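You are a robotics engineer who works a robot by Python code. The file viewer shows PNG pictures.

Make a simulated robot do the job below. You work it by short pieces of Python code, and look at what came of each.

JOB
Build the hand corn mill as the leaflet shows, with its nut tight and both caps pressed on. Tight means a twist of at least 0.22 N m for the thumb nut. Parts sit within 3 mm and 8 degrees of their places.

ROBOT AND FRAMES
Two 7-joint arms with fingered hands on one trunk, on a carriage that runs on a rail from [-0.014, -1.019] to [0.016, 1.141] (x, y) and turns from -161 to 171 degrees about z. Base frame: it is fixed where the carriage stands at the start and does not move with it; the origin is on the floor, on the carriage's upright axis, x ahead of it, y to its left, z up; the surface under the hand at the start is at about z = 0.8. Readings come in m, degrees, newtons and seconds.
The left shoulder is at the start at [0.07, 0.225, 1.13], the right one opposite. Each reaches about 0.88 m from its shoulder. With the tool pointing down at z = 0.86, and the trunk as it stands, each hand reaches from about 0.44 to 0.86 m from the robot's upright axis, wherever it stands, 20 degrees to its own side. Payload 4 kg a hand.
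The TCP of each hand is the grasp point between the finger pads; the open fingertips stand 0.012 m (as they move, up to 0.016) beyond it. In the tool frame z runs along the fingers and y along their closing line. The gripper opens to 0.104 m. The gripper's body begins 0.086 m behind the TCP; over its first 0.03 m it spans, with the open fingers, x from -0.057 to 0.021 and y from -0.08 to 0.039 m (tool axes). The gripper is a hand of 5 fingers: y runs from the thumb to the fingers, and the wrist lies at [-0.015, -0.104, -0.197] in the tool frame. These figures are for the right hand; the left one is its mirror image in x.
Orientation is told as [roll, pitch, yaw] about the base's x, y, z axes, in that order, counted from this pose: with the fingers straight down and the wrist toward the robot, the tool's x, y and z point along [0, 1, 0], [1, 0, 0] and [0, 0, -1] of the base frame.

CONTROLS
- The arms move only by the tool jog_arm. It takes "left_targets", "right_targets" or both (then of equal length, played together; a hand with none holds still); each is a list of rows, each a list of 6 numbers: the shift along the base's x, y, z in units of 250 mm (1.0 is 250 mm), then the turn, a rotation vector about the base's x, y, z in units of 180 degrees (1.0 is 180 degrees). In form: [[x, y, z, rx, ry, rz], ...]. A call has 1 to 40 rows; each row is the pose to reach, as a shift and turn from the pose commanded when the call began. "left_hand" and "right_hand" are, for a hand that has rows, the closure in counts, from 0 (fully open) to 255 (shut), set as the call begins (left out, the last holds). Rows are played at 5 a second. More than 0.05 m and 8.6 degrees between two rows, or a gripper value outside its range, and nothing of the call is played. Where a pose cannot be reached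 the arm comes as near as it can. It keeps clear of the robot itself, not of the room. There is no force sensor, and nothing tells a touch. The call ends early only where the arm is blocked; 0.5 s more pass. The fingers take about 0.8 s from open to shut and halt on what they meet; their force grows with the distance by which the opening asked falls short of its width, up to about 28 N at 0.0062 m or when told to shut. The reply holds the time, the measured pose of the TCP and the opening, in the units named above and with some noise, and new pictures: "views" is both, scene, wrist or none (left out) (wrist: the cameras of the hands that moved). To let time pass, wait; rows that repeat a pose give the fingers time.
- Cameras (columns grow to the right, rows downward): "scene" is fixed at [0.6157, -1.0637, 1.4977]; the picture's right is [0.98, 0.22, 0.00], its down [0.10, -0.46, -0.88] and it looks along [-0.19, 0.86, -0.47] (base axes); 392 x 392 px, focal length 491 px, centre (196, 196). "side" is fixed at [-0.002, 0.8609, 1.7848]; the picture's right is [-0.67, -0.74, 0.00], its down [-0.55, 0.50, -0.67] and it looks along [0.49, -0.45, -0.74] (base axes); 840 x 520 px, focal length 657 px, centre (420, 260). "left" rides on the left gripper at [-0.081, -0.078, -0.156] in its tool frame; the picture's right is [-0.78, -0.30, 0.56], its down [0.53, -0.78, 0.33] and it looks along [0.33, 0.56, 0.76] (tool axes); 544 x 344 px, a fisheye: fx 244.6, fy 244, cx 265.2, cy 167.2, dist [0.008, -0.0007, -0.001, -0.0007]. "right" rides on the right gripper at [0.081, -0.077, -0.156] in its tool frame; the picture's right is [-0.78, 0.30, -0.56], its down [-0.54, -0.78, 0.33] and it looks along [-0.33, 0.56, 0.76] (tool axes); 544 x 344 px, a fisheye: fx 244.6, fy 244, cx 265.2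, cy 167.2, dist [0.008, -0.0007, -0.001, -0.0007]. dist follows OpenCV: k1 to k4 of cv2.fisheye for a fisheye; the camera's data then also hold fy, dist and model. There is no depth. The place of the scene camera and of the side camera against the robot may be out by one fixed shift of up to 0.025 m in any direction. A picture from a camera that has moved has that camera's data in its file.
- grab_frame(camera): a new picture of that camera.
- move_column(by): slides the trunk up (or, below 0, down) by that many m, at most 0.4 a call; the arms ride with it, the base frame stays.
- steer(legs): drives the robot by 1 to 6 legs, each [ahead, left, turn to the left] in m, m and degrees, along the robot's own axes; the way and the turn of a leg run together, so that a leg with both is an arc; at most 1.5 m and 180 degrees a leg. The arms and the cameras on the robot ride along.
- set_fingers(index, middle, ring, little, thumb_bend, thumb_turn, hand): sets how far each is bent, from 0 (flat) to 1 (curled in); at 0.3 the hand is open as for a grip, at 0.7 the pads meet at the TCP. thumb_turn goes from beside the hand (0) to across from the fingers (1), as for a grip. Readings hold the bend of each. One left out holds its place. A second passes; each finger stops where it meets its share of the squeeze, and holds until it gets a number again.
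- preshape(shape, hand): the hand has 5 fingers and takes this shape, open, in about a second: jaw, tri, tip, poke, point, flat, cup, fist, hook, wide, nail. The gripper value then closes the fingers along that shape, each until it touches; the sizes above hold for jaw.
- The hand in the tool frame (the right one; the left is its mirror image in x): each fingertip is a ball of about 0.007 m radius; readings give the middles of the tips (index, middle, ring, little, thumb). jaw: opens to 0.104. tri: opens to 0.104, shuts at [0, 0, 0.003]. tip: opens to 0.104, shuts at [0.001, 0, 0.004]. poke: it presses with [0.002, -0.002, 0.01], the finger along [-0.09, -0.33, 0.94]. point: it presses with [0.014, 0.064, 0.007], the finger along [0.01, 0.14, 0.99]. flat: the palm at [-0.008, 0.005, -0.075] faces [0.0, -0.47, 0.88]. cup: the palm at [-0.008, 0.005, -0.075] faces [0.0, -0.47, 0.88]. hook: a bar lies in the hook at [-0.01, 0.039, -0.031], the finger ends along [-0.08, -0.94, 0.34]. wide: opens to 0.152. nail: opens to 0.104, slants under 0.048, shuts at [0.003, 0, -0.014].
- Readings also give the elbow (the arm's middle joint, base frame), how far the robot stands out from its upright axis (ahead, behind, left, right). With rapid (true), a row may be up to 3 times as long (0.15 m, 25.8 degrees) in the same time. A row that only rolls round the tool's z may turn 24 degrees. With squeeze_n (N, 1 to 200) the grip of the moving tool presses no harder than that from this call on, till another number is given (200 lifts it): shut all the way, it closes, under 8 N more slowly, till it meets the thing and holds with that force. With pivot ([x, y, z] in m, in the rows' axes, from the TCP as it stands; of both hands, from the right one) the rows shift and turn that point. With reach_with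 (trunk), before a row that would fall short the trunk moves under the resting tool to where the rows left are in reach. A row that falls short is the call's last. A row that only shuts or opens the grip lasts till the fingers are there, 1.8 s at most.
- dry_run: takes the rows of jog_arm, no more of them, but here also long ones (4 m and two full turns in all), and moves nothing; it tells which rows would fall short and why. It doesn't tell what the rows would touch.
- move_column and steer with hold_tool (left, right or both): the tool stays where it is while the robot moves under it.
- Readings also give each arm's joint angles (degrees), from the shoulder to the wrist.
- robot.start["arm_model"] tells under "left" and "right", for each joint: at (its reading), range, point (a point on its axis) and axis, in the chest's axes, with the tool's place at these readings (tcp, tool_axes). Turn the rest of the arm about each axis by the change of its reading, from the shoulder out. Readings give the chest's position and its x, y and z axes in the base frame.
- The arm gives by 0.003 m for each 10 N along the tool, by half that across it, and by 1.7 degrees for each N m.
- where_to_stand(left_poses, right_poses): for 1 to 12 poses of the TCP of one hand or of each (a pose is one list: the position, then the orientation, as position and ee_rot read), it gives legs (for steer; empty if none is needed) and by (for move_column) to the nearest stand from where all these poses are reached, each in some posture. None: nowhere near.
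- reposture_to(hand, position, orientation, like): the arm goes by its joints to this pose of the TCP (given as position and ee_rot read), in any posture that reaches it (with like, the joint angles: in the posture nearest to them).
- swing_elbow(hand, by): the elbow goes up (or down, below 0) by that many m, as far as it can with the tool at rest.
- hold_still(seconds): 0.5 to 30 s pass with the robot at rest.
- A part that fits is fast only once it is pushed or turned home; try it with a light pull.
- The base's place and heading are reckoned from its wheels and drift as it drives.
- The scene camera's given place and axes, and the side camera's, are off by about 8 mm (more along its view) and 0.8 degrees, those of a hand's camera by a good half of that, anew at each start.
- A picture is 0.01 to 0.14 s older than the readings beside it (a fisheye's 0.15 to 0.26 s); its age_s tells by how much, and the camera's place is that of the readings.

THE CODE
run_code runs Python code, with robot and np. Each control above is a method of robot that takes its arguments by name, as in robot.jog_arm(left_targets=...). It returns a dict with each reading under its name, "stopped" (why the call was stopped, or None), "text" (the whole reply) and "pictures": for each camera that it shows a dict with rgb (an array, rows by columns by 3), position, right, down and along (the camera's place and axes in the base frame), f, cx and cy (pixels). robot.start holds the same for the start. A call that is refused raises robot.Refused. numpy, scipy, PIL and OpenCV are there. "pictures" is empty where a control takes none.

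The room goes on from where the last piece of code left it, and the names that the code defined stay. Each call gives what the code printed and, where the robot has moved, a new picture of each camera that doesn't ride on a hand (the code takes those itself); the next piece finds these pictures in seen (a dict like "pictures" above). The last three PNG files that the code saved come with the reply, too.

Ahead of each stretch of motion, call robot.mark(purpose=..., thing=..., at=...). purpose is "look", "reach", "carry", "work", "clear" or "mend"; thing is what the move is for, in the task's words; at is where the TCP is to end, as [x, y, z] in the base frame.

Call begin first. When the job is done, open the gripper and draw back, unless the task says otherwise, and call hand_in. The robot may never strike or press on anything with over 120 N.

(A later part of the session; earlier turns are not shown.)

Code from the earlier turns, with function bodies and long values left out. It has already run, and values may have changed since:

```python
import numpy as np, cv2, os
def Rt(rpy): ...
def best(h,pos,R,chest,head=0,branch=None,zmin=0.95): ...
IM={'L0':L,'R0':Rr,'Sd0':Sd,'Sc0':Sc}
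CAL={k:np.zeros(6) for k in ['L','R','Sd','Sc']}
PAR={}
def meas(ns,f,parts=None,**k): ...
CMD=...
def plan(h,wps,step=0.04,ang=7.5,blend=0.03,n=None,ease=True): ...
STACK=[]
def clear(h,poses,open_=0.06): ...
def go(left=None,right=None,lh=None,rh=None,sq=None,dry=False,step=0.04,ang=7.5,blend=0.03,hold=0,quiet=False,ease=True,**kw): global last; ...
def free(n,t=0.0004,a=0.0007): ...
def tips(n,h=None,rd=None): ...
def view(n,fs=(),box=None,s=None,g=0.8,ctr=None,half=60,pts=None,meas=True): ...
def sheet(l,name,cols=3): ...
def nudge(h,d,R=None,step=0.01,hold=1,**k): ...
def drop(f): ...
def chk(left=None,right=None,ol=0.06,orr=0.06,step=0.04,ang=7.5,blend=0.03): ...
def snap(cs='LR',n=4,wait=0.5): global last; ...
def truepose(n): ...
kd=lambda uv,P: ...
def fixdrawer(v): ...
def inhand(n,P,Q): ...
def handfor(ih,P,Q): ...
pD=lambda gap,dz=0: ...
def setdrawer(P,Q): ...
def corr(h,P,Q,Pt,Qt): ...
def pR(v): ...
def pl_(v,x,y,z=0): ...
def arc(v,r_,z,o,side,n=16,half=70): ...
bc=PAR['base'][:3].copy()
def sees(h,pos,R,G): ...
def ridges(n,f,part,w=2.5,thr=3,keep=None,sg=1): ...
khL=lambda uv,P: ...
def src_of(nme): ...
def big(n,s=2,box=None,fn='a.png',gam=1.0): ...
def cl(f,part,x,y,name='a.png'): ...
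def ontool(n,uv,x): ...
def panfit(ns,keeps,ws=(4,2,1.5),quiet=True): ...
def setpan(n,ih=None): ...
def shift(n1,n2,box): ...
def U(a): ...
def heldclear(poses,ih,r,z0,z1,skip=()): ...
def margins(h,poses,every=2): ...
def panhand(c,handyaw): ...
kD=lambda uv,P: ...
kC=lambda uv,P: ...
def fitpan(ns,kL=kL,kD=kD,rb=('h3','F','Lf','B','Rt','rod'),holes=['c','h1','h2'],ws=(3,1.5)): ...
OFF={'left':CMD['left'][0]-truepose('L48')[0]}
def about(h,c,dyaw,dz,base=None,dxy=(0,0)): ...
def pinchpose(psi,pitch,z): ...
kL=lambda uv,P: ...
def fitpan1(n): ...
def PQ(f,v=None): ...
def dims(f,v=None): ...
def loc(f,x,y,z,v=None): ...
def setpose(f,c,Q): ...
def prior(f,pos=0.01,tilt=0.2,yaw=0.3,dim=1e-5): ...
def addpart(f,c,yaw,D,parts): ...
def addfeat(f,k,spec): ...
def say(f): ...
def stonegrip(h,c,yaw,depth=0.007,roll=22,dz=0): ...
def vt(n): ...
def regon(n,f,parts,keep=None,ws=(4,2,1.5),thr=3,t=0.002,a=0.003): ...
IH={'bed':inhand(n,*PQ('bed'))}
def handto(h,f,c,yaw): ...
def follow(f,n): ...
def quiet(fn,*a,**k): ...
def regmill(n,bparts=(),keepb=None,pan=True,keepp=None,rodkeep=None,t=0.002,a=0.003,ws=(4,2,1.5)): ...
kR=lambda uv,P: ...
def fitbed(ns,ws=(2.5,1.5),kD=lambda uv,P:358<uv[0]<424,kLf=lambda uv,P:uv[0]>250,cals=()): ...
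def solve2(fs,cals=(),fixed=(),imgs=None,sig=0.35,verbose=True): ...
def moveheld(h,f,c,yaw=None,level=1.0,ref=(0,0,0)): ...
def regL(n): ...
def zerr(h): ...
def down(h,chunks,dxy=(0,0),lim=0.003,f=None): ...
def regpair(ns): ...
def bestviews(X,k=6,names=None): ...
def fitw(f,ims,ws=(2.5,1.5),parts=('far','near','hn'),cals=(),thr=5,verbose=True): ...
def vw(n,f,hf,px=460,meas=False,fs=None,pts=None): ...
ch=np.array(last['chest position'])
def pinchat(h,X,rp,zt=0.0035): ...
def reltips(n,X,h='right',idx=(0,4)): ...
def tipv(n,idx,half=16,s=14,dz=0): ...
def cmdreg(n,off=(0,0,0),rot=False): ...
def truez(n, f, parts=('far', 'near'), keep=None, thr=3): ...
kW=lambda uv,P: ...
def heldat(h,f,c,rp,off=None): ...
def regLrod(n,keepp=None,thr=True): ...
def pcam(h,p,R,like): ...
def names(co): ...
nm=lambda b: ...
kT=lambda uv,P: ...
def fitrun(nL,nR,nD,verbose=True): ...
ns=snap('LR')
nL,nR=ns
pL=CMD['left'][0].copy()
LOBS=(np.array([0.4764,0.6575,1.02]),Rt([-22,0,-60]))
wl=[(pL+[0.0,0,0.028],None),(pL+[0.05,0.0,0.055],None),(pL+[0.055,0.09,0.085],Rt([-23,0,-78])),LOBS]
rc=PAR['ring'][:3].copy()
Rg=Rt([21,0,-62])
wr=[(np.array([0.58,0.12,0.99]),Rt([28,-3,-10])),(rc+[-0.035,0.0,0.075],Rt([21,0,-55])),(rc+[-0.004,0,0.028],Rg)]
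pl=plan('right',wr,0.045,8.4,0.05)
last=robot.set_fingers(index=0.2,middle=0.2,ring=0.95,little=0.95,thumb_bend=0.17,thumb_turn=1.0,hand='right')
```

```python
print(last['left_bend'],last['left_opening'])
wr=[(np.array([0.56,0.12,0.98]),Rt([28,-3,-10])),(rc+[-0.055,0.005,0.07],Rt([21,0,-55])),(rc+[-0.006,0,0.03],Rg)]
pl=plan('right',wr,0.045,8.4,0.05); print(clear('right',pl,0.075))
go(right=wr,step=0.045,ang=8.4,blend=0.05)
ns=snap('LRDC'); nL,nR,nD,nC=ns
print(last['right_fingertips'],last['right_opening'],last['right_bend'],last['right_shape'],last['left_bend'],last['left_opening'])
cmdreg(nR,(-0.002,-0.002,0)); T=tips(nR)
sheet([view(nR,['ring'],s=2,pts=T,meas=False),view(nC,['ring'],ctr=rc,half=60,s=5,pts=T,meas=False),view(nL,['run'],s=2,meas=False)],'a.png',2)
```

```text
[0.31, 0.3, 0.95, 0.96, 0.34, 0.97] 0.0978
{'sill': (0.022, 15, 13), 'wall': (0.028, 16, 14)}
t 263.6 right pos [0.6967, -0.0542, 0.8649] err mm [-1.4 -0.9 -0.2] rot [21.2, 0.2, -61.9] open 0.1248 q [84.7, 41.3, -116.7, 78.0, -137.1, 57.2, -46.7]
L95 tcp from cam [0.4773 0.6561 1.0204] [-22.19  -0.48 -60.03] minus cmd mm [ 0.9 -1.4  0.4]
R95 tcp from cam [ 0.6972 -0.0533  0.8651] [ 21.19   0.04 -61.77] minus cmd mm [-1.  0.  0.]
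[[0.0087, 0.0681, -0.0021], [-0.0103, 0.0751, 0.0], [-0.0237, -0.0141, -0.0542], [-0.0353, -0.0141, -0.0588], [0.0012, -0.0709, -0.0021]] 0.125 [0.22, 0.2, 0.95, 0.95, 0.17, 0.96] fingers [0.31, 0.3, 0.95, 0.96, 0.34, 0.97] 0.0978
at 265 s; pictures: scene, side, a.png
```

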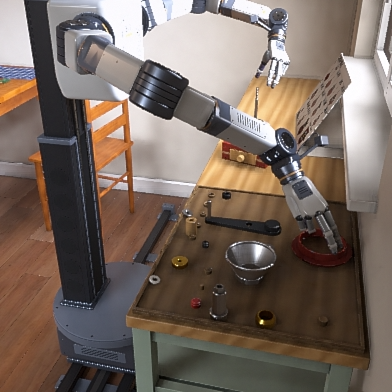

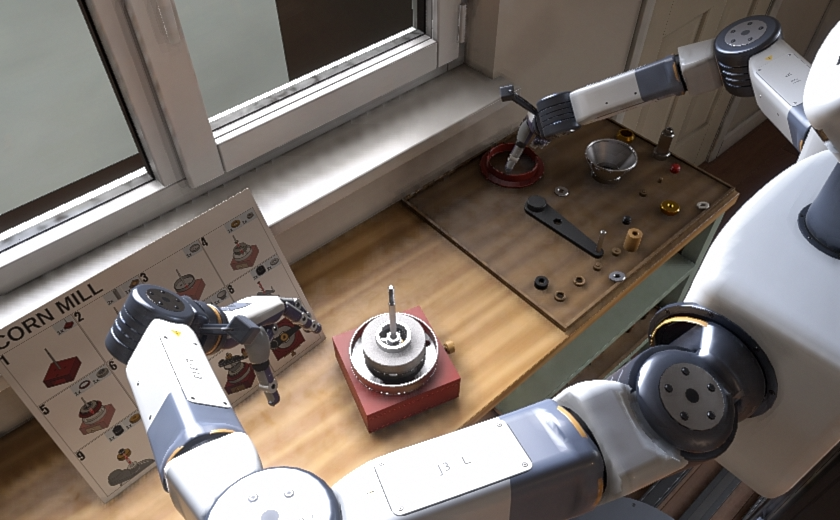

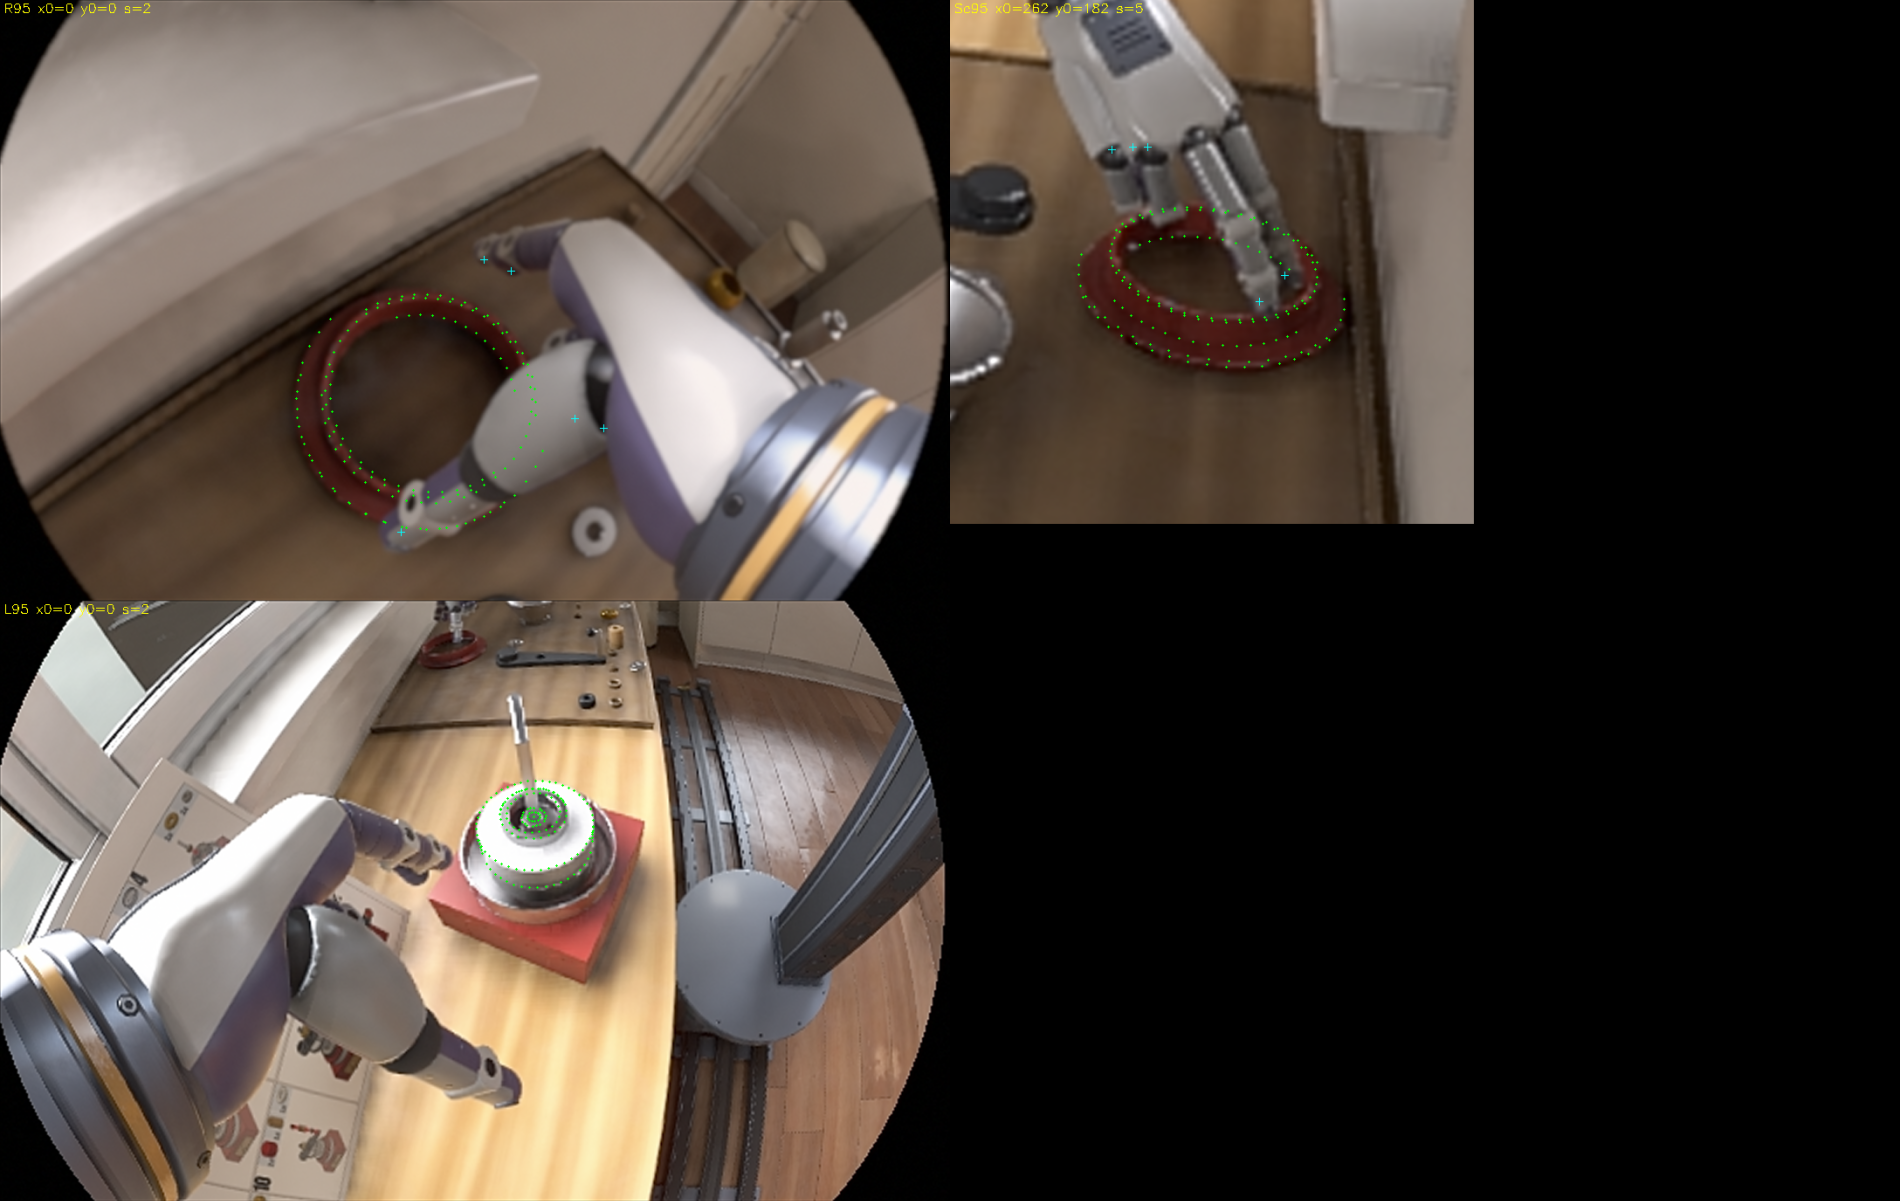

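```python
drop('ring'); prior('ring',[0.002,0.002,0.001],1e-4,1e-4,[0.001,0.001,0.001,0.001,0.001]); free(nR,0.002,0.002)
kR_=lambda uv,P: uv[1]<250-(uv[0]-215)*0.75 and not(uv[0]>268 and uv[1]>190)
for w in(3,2,1.5):
    meas([nR],'ring',['ofar','ifar','fl','onear'],w=w,keep=kR_,thr=2.5)
    meas(['Sc87','Sd91','Sd92'],'ring',['ofar','ifar','fl','flb'],w=min(w,2),thr=2.5,keep=None) if False else meas(['Sc87'],'ring',['ofar','ifar','fl','flb'],w=min(w,2),thr=2.5)
    quiet(solve2,['ring'],[nR])
solve2(['ring'],[nR]); say('ring'); T=reltips(nR,PAR['ring'][:3],'right',(0,1,4))
sheet([view(nR,['ring'],box=(155,120,325,325),s=5,pts=T,g=0.55),view(nC,['ring'],ctr=rc,half=45,s=10,pts=T,meas=False,g=0.55)],'a.png',2)
```

```text
calR95 [ 2.7  0.9  1.7  0.  -0.6  0.2] +- [0.6 1.2 1.  2.  1.9 2. ]
ring [704.8 -53.8 835.1   0.    0.    0. ] +- [0.3 1.  0.7 0.1 0.1 0.1]
{('R95', 'ring'): (26, 0.22), ('Sc87', 'ring'): (75, 0.27)}
ring c [ 0.7048 -0.0538  0.8351] from rod mm [ 230.6 -542.1] axis deg [ 0. -0.] yaw 0.0 {'r': np.float64(57.2), 't': np.float64(4.9), 'h': np.float64(15.6), 'rf': np.float64(71.5), 'tf': np.float64(0.7)}
tips rel mm [[ 33.9 -55.1  36.8]
 [ 22.3 -69.3  28. ]
 [-38.   64.   34.1]] cmd-true [-1.8 -0.9 -1.7]
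at 265 s; pictures: a.png
```

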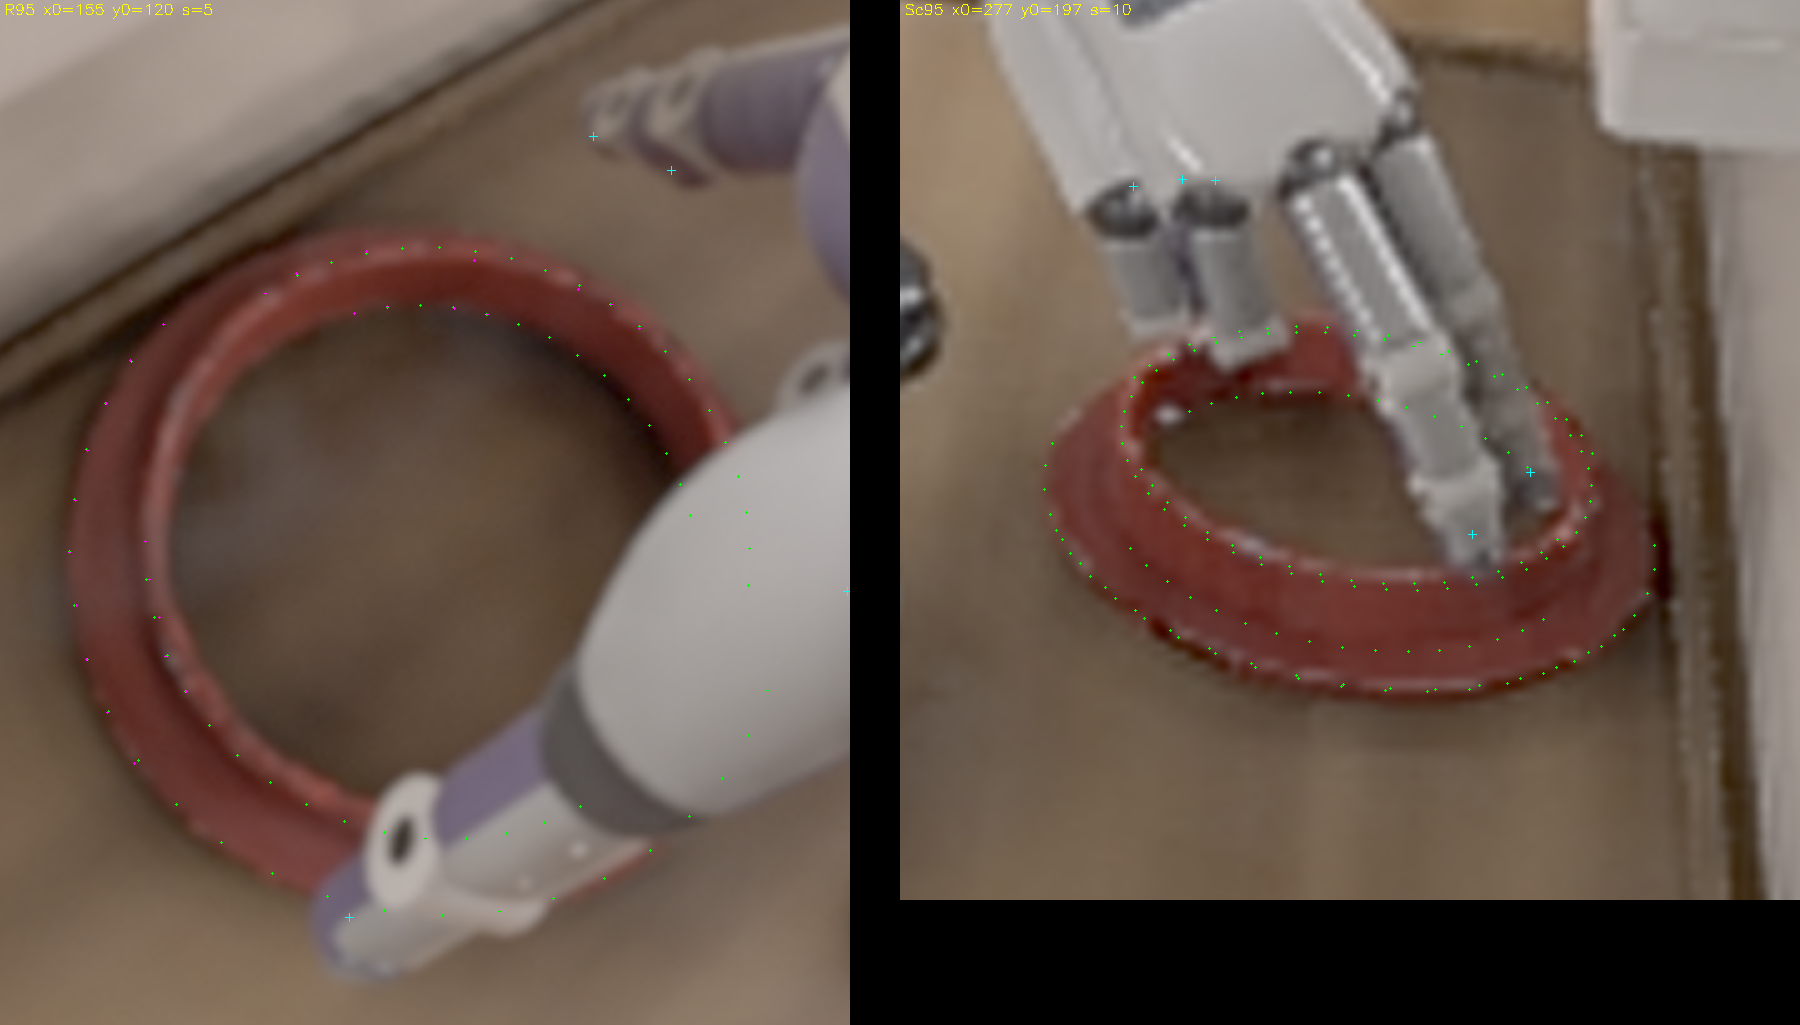

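```python
OFF['right']=np.array([-0.0018,-0.0009,-0.0003]); PAR['ring'][10]=0.003
rc=PAR['ring'][:3].copy(); Rg=Rt([20,-1.6,-62])
U3=lambda a:np.r_[U(a)[:2],0]
pg=np.r_[rc[:2],0.8305]+0.003*U3(-62)+0.001*U3(28)+OFF['right']
go(right=[(pg+[0,0,0.018],Rg),(pg+[0,0,0.003],Rg)],step=0.009,blend=0.008,sq=12)
ns=snap('RC'); nR,nC=ns
print(last['right_fingertips'],last['right_opening'],last['right_bend'],last['right_shape'])
cmdreg(nR,OFF['right']); T=reltips(nR,rc,'right',(0,1,4))
sheet([view(nR,['ring'],box=(140,110,330,335),s=4,pts=T,g=0.55,meas=False),view(nC,['ring'],ctr=rc,half=45,s=10,pts=T,meas=False,g=0.55)],'a.png',2)
```

```text
t 268.7 right pos [0.7048, -0.0561, 0.8346] err mm [-0.4  0.7  1.4] rot [20.4, -1.4, -61.9] open 0.1232 q [81.0, 37.9, -117.1, 71.9, -138.9, 55.3, -45.9]
R96 tcp from cam [ 0.7044 -0.0559  0.8337] [ 20.18  -1.5  -61.89] minus cmd mm [-0.8  1.   0.5]
[[0.0069, 0.0655, -0.0004], [-0.0103, 0.0751, 0.0], [-0.0237, -0.0141, -0.0542], [-0.0353, -0.0141, -0.0588], [0.0012, -0.0709, -0.0021]] 0.1215 [0.24, 0.2, 0.95, 0.95, 0.17, 0.96] fingers
tips rel mm [[ 38.7 -56.9   2.9]
 [ 29.2 -73.   -3.2]
 [-30.8  60.6  -1.1]] cmd-true [-1.8 -0.9 -0.3]
at 270 s; pictures: scene, side, a.png
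```

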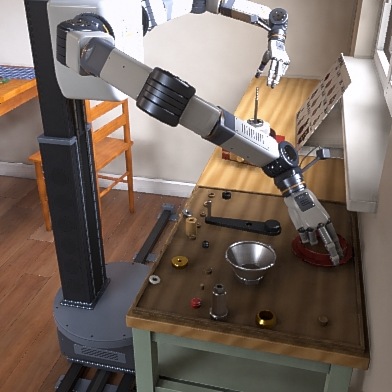

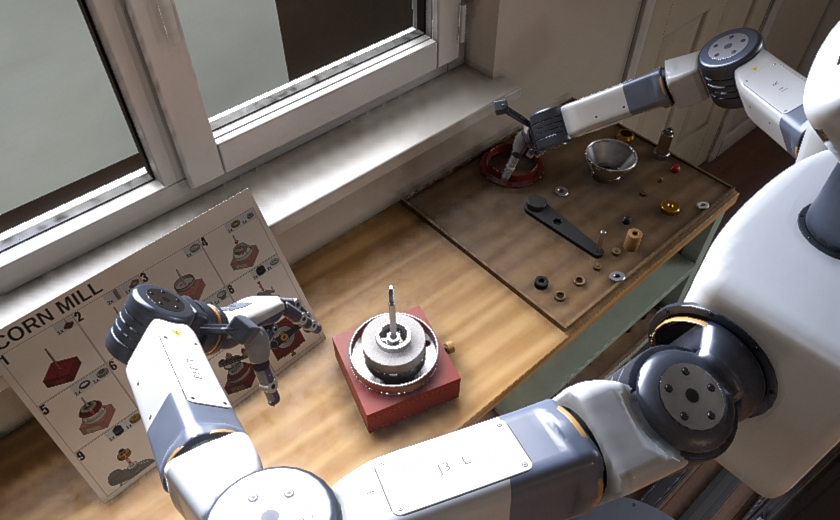

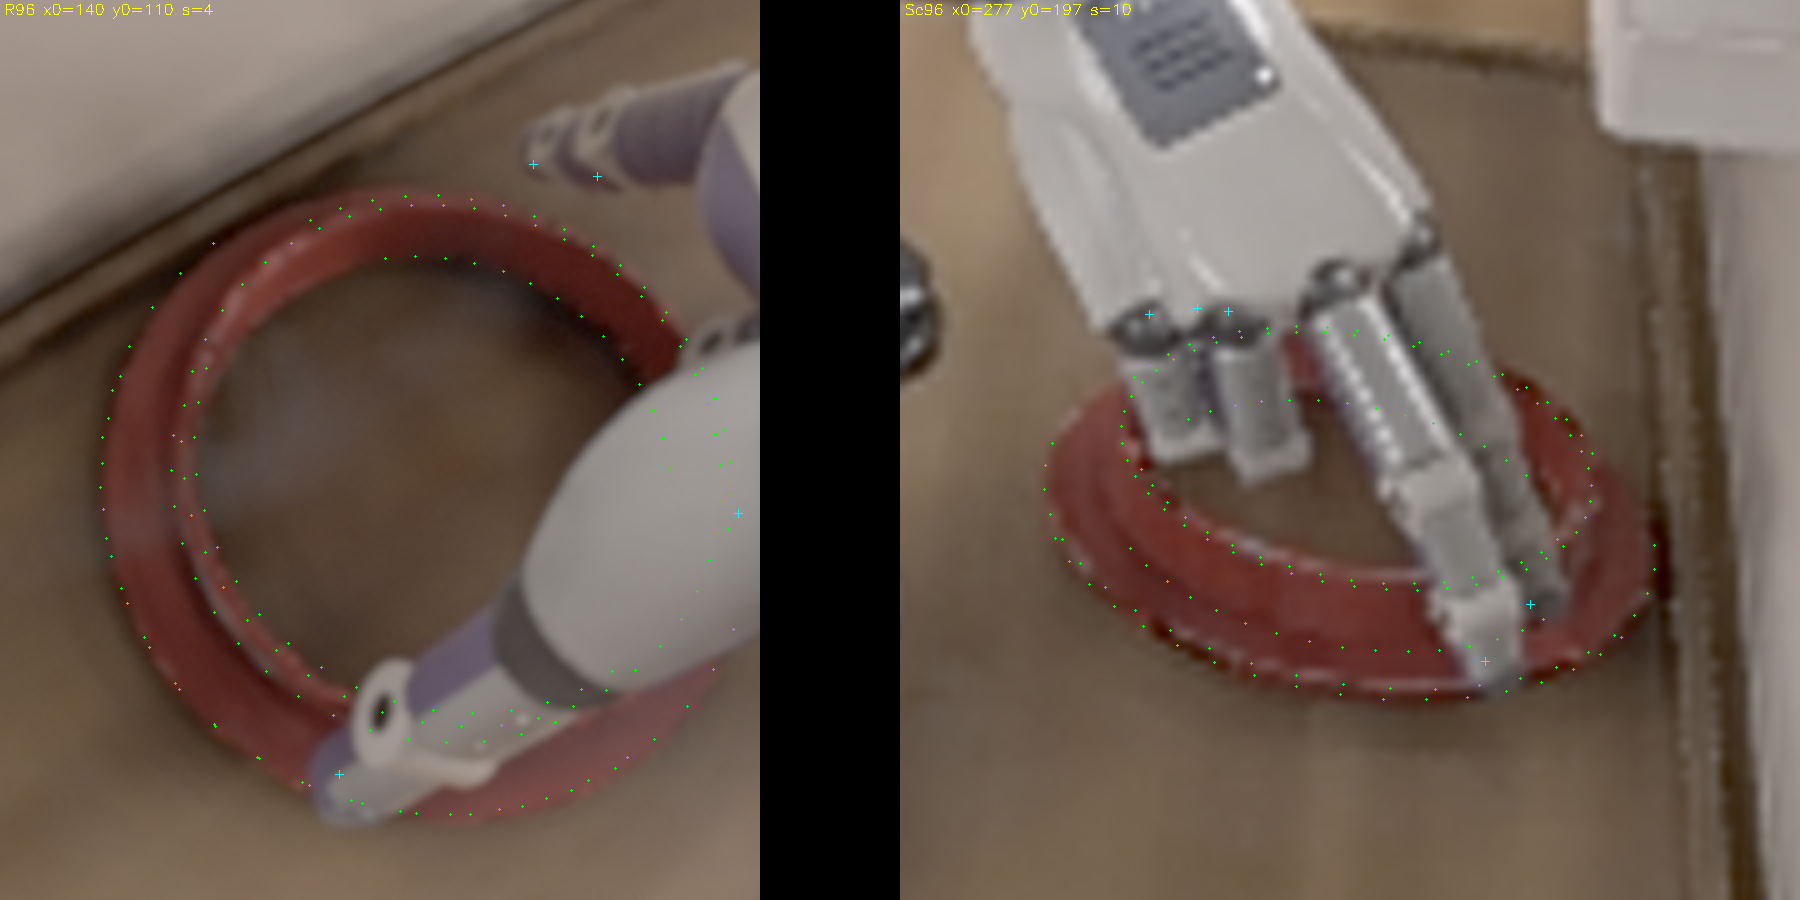

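```python
nudge('right',[0,0,-0.0022],step=0.004,hold=0)
last=robot.set_fingers(index=0.45,middle=0.45,thumb_bend=0.45,hand='right')
print(last['right_fingertips'],last['right_opening'],last['right_bend'],last['right_position'])
robot.mark(purpose='carry',thing='red casing ring',at=[float(bc[0]),float(bc[1]),0.903])
nudge('right',[-0.003,0,0.016],step=0.006,hold=1)
ns=snap('RC'); nR,nC=ns
print(last['right_fingertips'],last['right_opening'],last['right_bend'],last['right_shape'])
IH['ring']=inhand('R96',*PQ('ring')); IH['ring']=(IH['ring'][0]+np.array([0,0,0.0022])@CMD['right'][1],IH['ring'][1])
cmdreg(nR,OFF['right']); follow('ring',nR); T=reltips(nR,PAR['ring'][:3],'right',(0,1,4))
sheet([view(nR,['ring'],box=(140,110,330,335),s=4,pts=T,g=0.55,meas=False),view(nC,['ring'],ctr=rc,half=45,s=10,pts=T,meas=False,g=0.55)],'a.png',2)
```

```text
t 272.3 right pos [0.7041, -0.055, 0.832] err mm [-1.1  1.8  1. ] rot [20.4, -1.4, -61.9] open 0.1209 q [80.7, 37.7, -117.1, 71.7, -139.1, 55.1, -45.8]
[[0.0075, 0.0635, 0.0005], [-0.0117, 0.0636, 0.0042], [-0.0237, -0.0141, -0.0542], [-0.0353, -0.0141, -0.0588], [-0.0031, -0.0581, 0.0007]] 0.1074 [0.26, 0.27, 0.95, 0.95, 0.37, 0.98] [0.7051, -0.056, 0.8319]
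t 274.6 right pos [0.7026, -0.0558, 0.8479] err mm [0.4 1.  0.9] rot [20.3, -1.5, -61.8] open 0.1078 q [82.6, 39.2, -116.8, 74.5, -138.5, 56.8, -46.5]
R97 tcp from cam [ 0.7032 -0.056   0.8481] [ 20.26  -1.51 -61.78] minus cmd mm [1.  0.8 1.1]
[[0.0069, 0.0629, 0.0013], [-0.0112, 0.0626, 0.0054], [-0.0237, -0.0141, -0.0542], [-0.0353, -0.0141, -0.0588], [-0.0039, -0.0582, 0.0013]] 0.1078 [0.28, 0.27, 0.95, 0.95, 0.36, 0.99] fingers
tips rel mm [[ 38.1 -54.3  -1. ]
 [ 24.4 -61.6 -11.1]
 [-28.   47.5  -7.9]] cmd-true [-1.8 -0.9 -0.3]
at 276 s; pictures: scene, side, a.png
```

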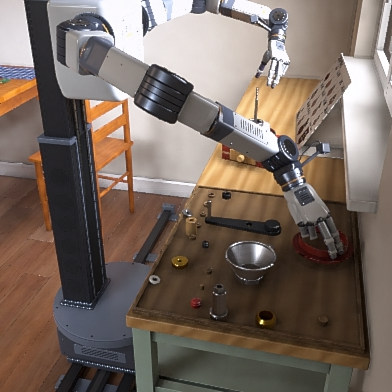

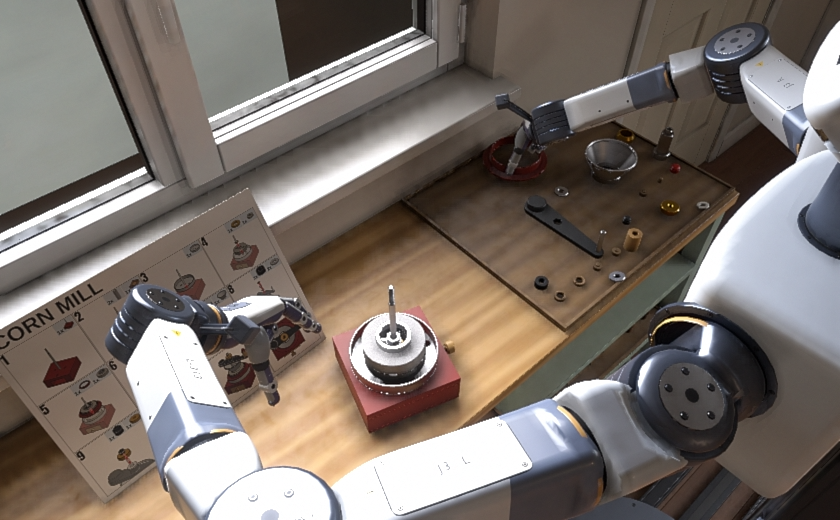

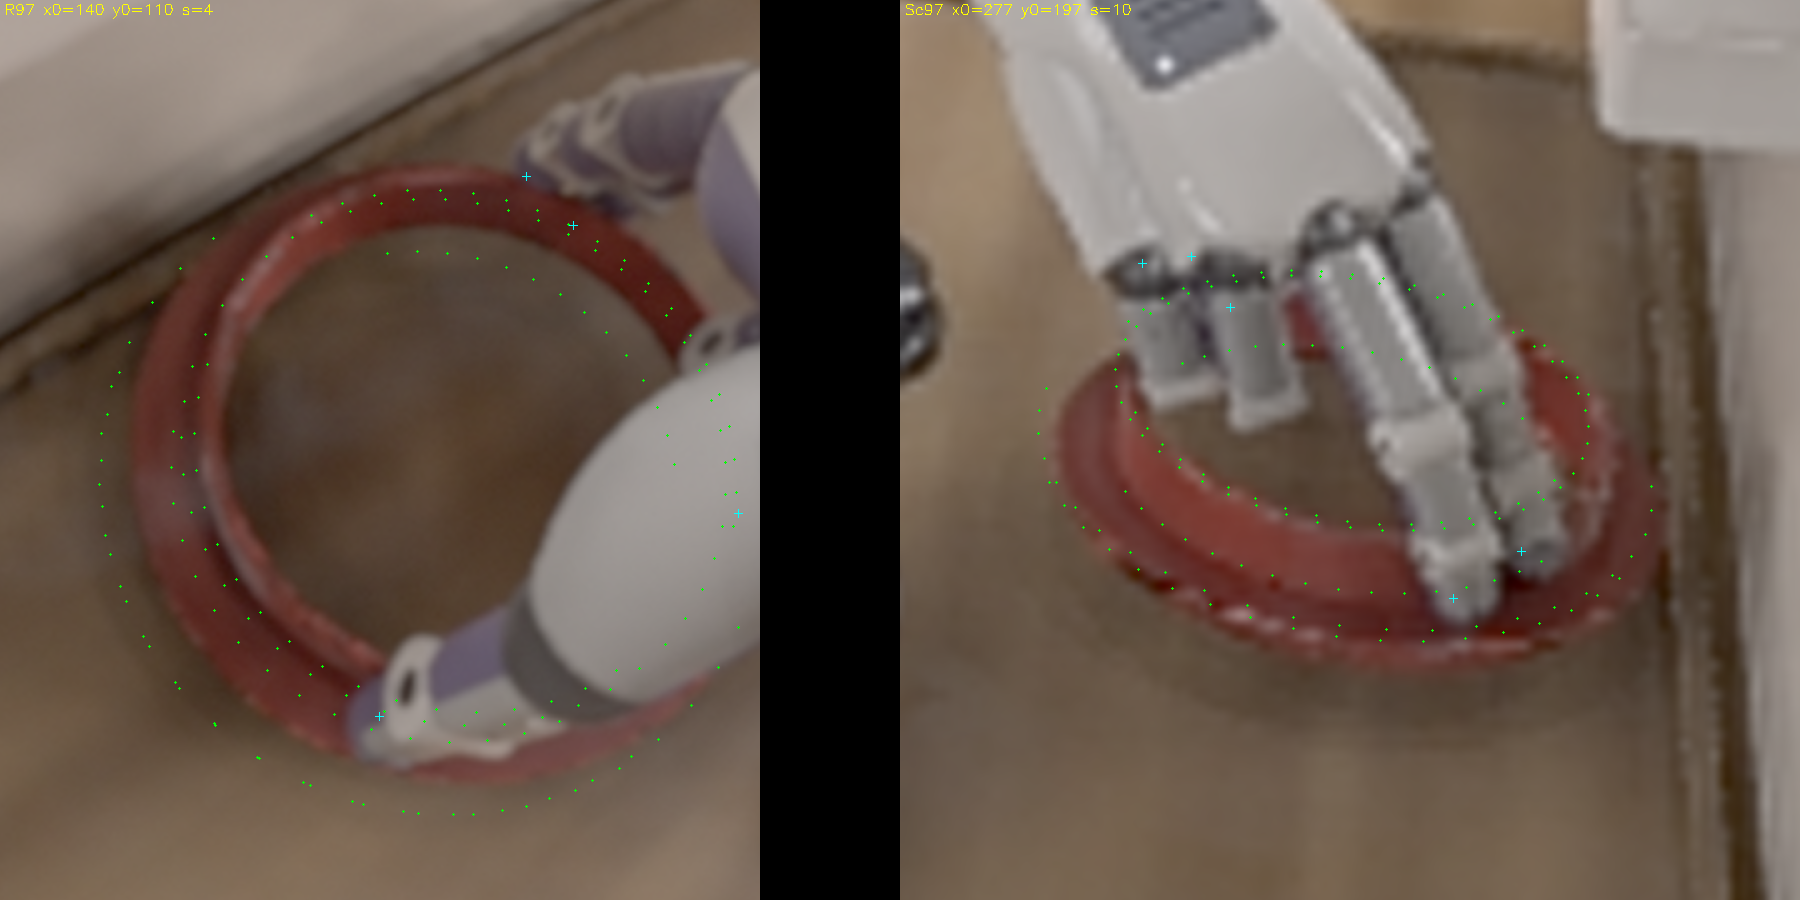

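```python
PAR['ring'][:3]+=0.0075*U3(-62)-0.002*U3(28)+[0,0,-0.002]
kR_=lambda uv,P: uv[1]<268-(uv[0]-228)*0.6 and not(uv[0]>268 and uv[1]<200) and uv[0]<300 or (uv[1]>296 and uv[0]>255)
prior('ring',0.005,0.1,1e-4,1e-5); free(nR,0.001,0.002)
kC_=lambda uv,P: uv[1]>258 and not(326<uv[0]<340 and uv[1]<261) or uv[0]<299 or uv[0]>346
for w in(4,2.5,1.5):
    meas([nR],'ring',['ofar','ifar','fl'],w=w,keep=kR_,thr=2.5); ridges(nR,'ring','rim',w=w,thr=1.0,keep=kR_)
    meas([nC],'ring',['flb','fl'],w=min(w,2),thr=2.5,keep=kC_); 
    quiet(solve2,['ring'],[nR])
solve2(['ring'],[nR]); say('ring'); T=reltips(nR,PAR['ring'][:3],'right',(0,1,4))
sheet([view(nR,['ring'],box=(140,110,330,335),s=4,pts=T,g=0.55),view(nC,['ring'],ctr=rc,half=45,s=10,pts=T,g=0.55)],'a.png',2)
```

```text
calR97 [ 2.5 -0.6 -0.5 -0.1 -1.5  0.8] +- [0.5 0.9 0.7 2.  1.9 2. ]
ring [ 706.2  -60.6  849.1 -111.2    7.2    1.8] +- [0.3 0.9 0.7 6.6 6.3 0.1]
{('R97', 'ring'): (33, 0.18), ('Sc97', 'ring'): (28, 0.44)}
ring c [ 0.7062 -0.0606  0.8491] from rod mm [ 232. -549.] axis deg [0.4 6.4] yaw 0.1 {'r': np.float64(57.2), 't': np.float64(4.9), 'h': np.float64(15.6), 'rf': np.float64(71.5), 'tf': np.float64(3.0)}
tips rel mm [[ 35.7 -48.1   1.4]
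 [ 22.  -55.4  -8.7]
 [-30.5  53.7  -5.6]] cmd-true [-3.8 -0.2 -0.6]
at 276 s; pictures: a.png
```

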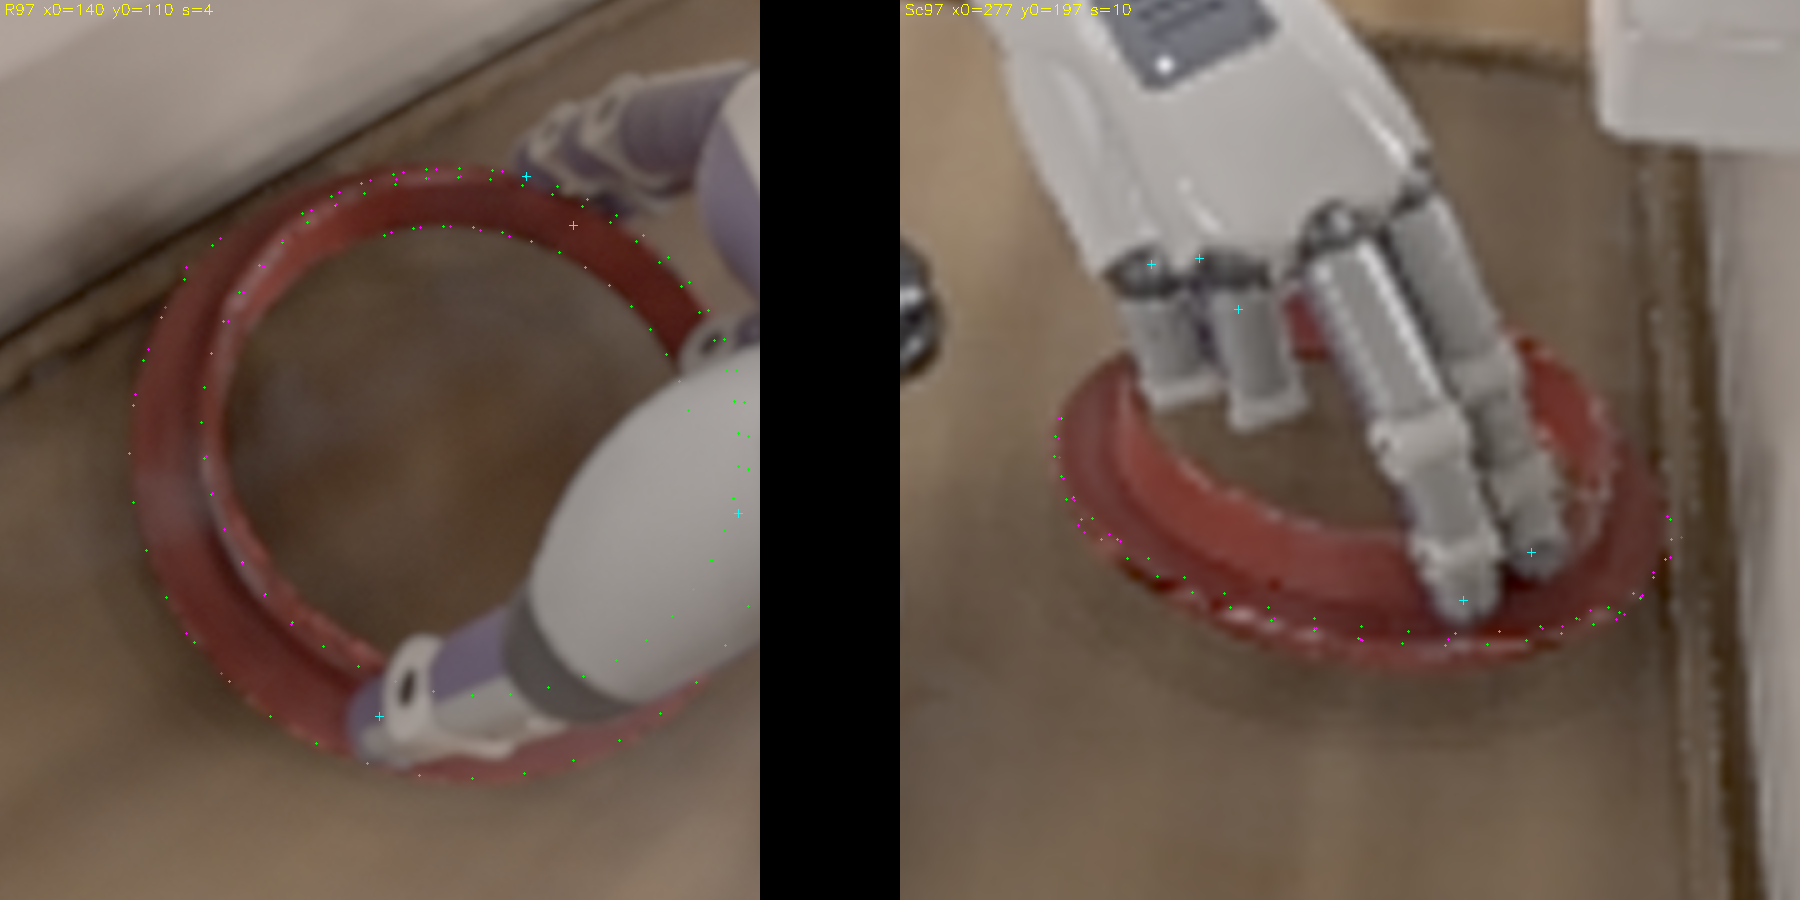

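```python
drop('ring'); PAR['ring'][:6]=[0.7058,-0.0610,0.8485,0,0,0]; IH['ring']=inhand(nR,*PQ('ring')); print(IH['ring'][0])
OFF['right']=np.array([0.0,-0.002,0.0])
for yw in(0,10,20,30): print(yw,[int(best('right',np.r_[bc[:2],z_],Rt([20,-1.6,yw]),ch,branch=-1)[0]) for z_ in(1.085,1.0,0.903)])
yw=20; RR=Rt([20,-1.6,yw]); ex=0.005*U3(yw-90)
wr=[(CMD['right'][0]+[-0.055,0.012,0.035],Rt([20,-1.6,-56])),(np.array([0.58,0.10,1.02]),Rt([20,-1.6,-25])),heldat('right','ring',np.r_[bc[:2],1.10]+[0.02,-0.10,0],(20,-1.6,yw-8)),heldat('right','ring',np.r_[bc[:2],1.095]+ex,RR),heldat('right','ring',np.r_[bc[:2],0.958]+ex,RR)]
pl=plan('right',wr,0.04,7,0.03); print(len(pl),margins('right',pl))
def ringrod(pl):
    o=[]
    for p_,R_ in pl:
        c_=p_+R_@IH['ring'][0]-OFF['right']; d_=np.hypot(*(c_[:2]-bc[:2])); o.append((round(d_,3),round(c_[2]-0.024-1.045,3)))
    return o
print(ringrod(pl)[-12:]); print(heldclear(pl,IH['ring'],0.0715,-0.024,0,skip=('rod',)))
chk(right=wr,orr=0.064,step=0.04,ang=7,blend=0.03)
```

```text
[-0.0019  0.0038 -0.0015]
0 [20, 20, 17]
10 [24, 23, 18]
20 [26, 26, 21]
30 [28, 28, 25]
22 [40, 31, 22, 27, 23, 23, 25, 30, 32, 27, 26, 25]
[(np.float64(0.27), np.float64(-0.013)), (np.float64(0.232), np.float64(-0.003)), (np.float64(0.193), np.float64(0.007)), (np.float64(0.155), np.float64(0.017)), (np.float64(0.117), np.float64(0.026)), (np.float64(0.078), np.float64(0.03)), (np.float64(0.038), np.float64(0.028)), (np.float64(0.007), np.float64(0.009)), (np.float64(0.005), np.float64(-0.03)), (np.float64(0.005), np.float64(-0.07)), (np.float64(0.005), np.float64(-0.097)), (np.float64(0.005), np.float64(-0.111))]
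{'table': (0.03, 0), 'sill': (0.036, 3), 'wall': (0.018, 0), 'stack0': (0.044, 21), 'stack1': (0.021, 21), 'stack2': (0.037, 21)}
right 22 rows {'rod': (0.012, 21, 12), 'sill': (0.035, 0, 13), 'stack1': (0.03, 21, 18), 'stack2': (0.035, 21, 16)}
arm-arm (np.float64(0.082), 18)
every row is in reach
right
at 278 s; pictures: scene, side
```

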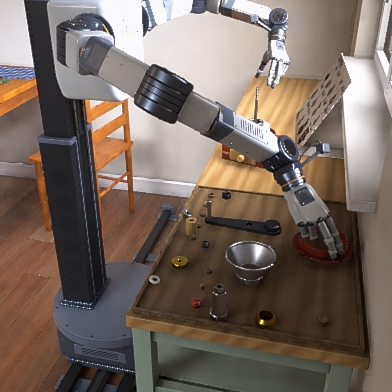

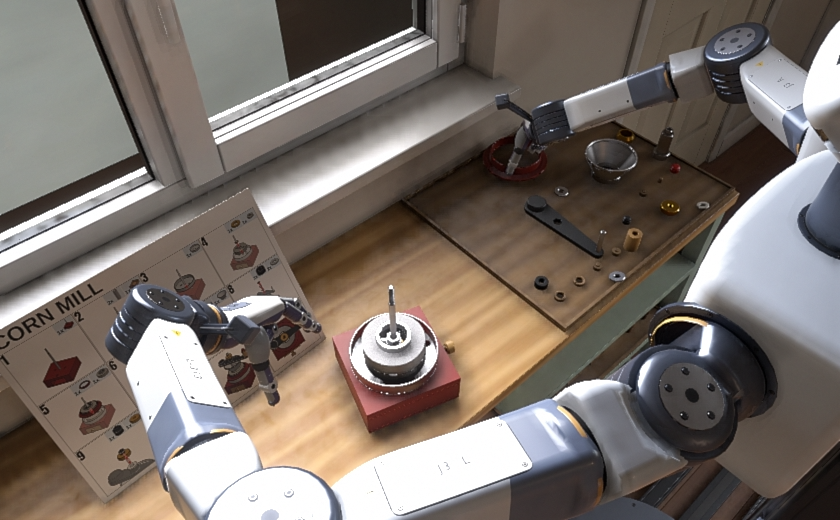

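```python
yw=28; RR=Rt([20,-1.6,yw]); ex=0.003*U3(yw-90)
wr=[(CMD['right'][0]+[-0.055,0.012,0.035],Rt([20,-1.6,-56])),(np.array([0.58,0.10,1.02]),Rt([20,-1.6,-22])),heldat('right','ring',np.r_[bc[:2],1.10]+[0.02,-0.10,0],(20,-1.6,yw-8)),heldat('right','ring',np.r_[bc[:2],1.095]+ex,RR),heldat('right','ring',np.r_[bc[:2],0.985]+ex,RR)]
go(right=wr,step=0.036,ang=7,blend=0.03)
ns=snap('LRD'); nL,nR,nD=ns
print(last['right_fingertips'],last['right_opening'],last['right_bend'])
cmdreg(nR,OFF['right']); follow('ring',nR); cmdreg(nL,(-0.001,0.0016,0))
sheet([view(nL,['ring','base'],box=(210,20,400,240),s=4,meas=False),view(nR,['ring','base'],box=(140,110,330,335),s=4,meas=False),view(nD,['ring'],ctr=PAR['ring'][:3]-[0,0,0.02],half=70,s=5,meas=False)],'a.png',3)
```

```text
t 284.8 right pos [0.4719, 0.4857, 0.9847] err mm [0.7 1.7 0.6] rot [20.4, -1.8, 28.2] open 0.1074 q [96.1, 3.2, -109.3, 98.5, -127.9, 43.4, -83.8]
L98 tcp from cam [0.4775 0.6562 1.0203] [-22.2   -0.47 -60.03] minus cmd mm [ 1.1 -1.3  0.3]
R98 tcp from cam [0.4718 0.4864 0.9853] [20.31 -1.73 28.03] minus cmd mm [0.6 2.4 1.2]
[[0.0069, 0.0629, 0.0013], [-0.0118, 0.0632, 0.0043], [-0.0237, -0.0141, -0.0542], [-0.0353, -0.0141, -0.0588], [-0.0039, -0.0582, 0.0013]] 0.1074 [0.28, 0.28, 0.95, 0.95, 0.36, 0.99]
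at 286 s; pictures: scene, side, a.png
```

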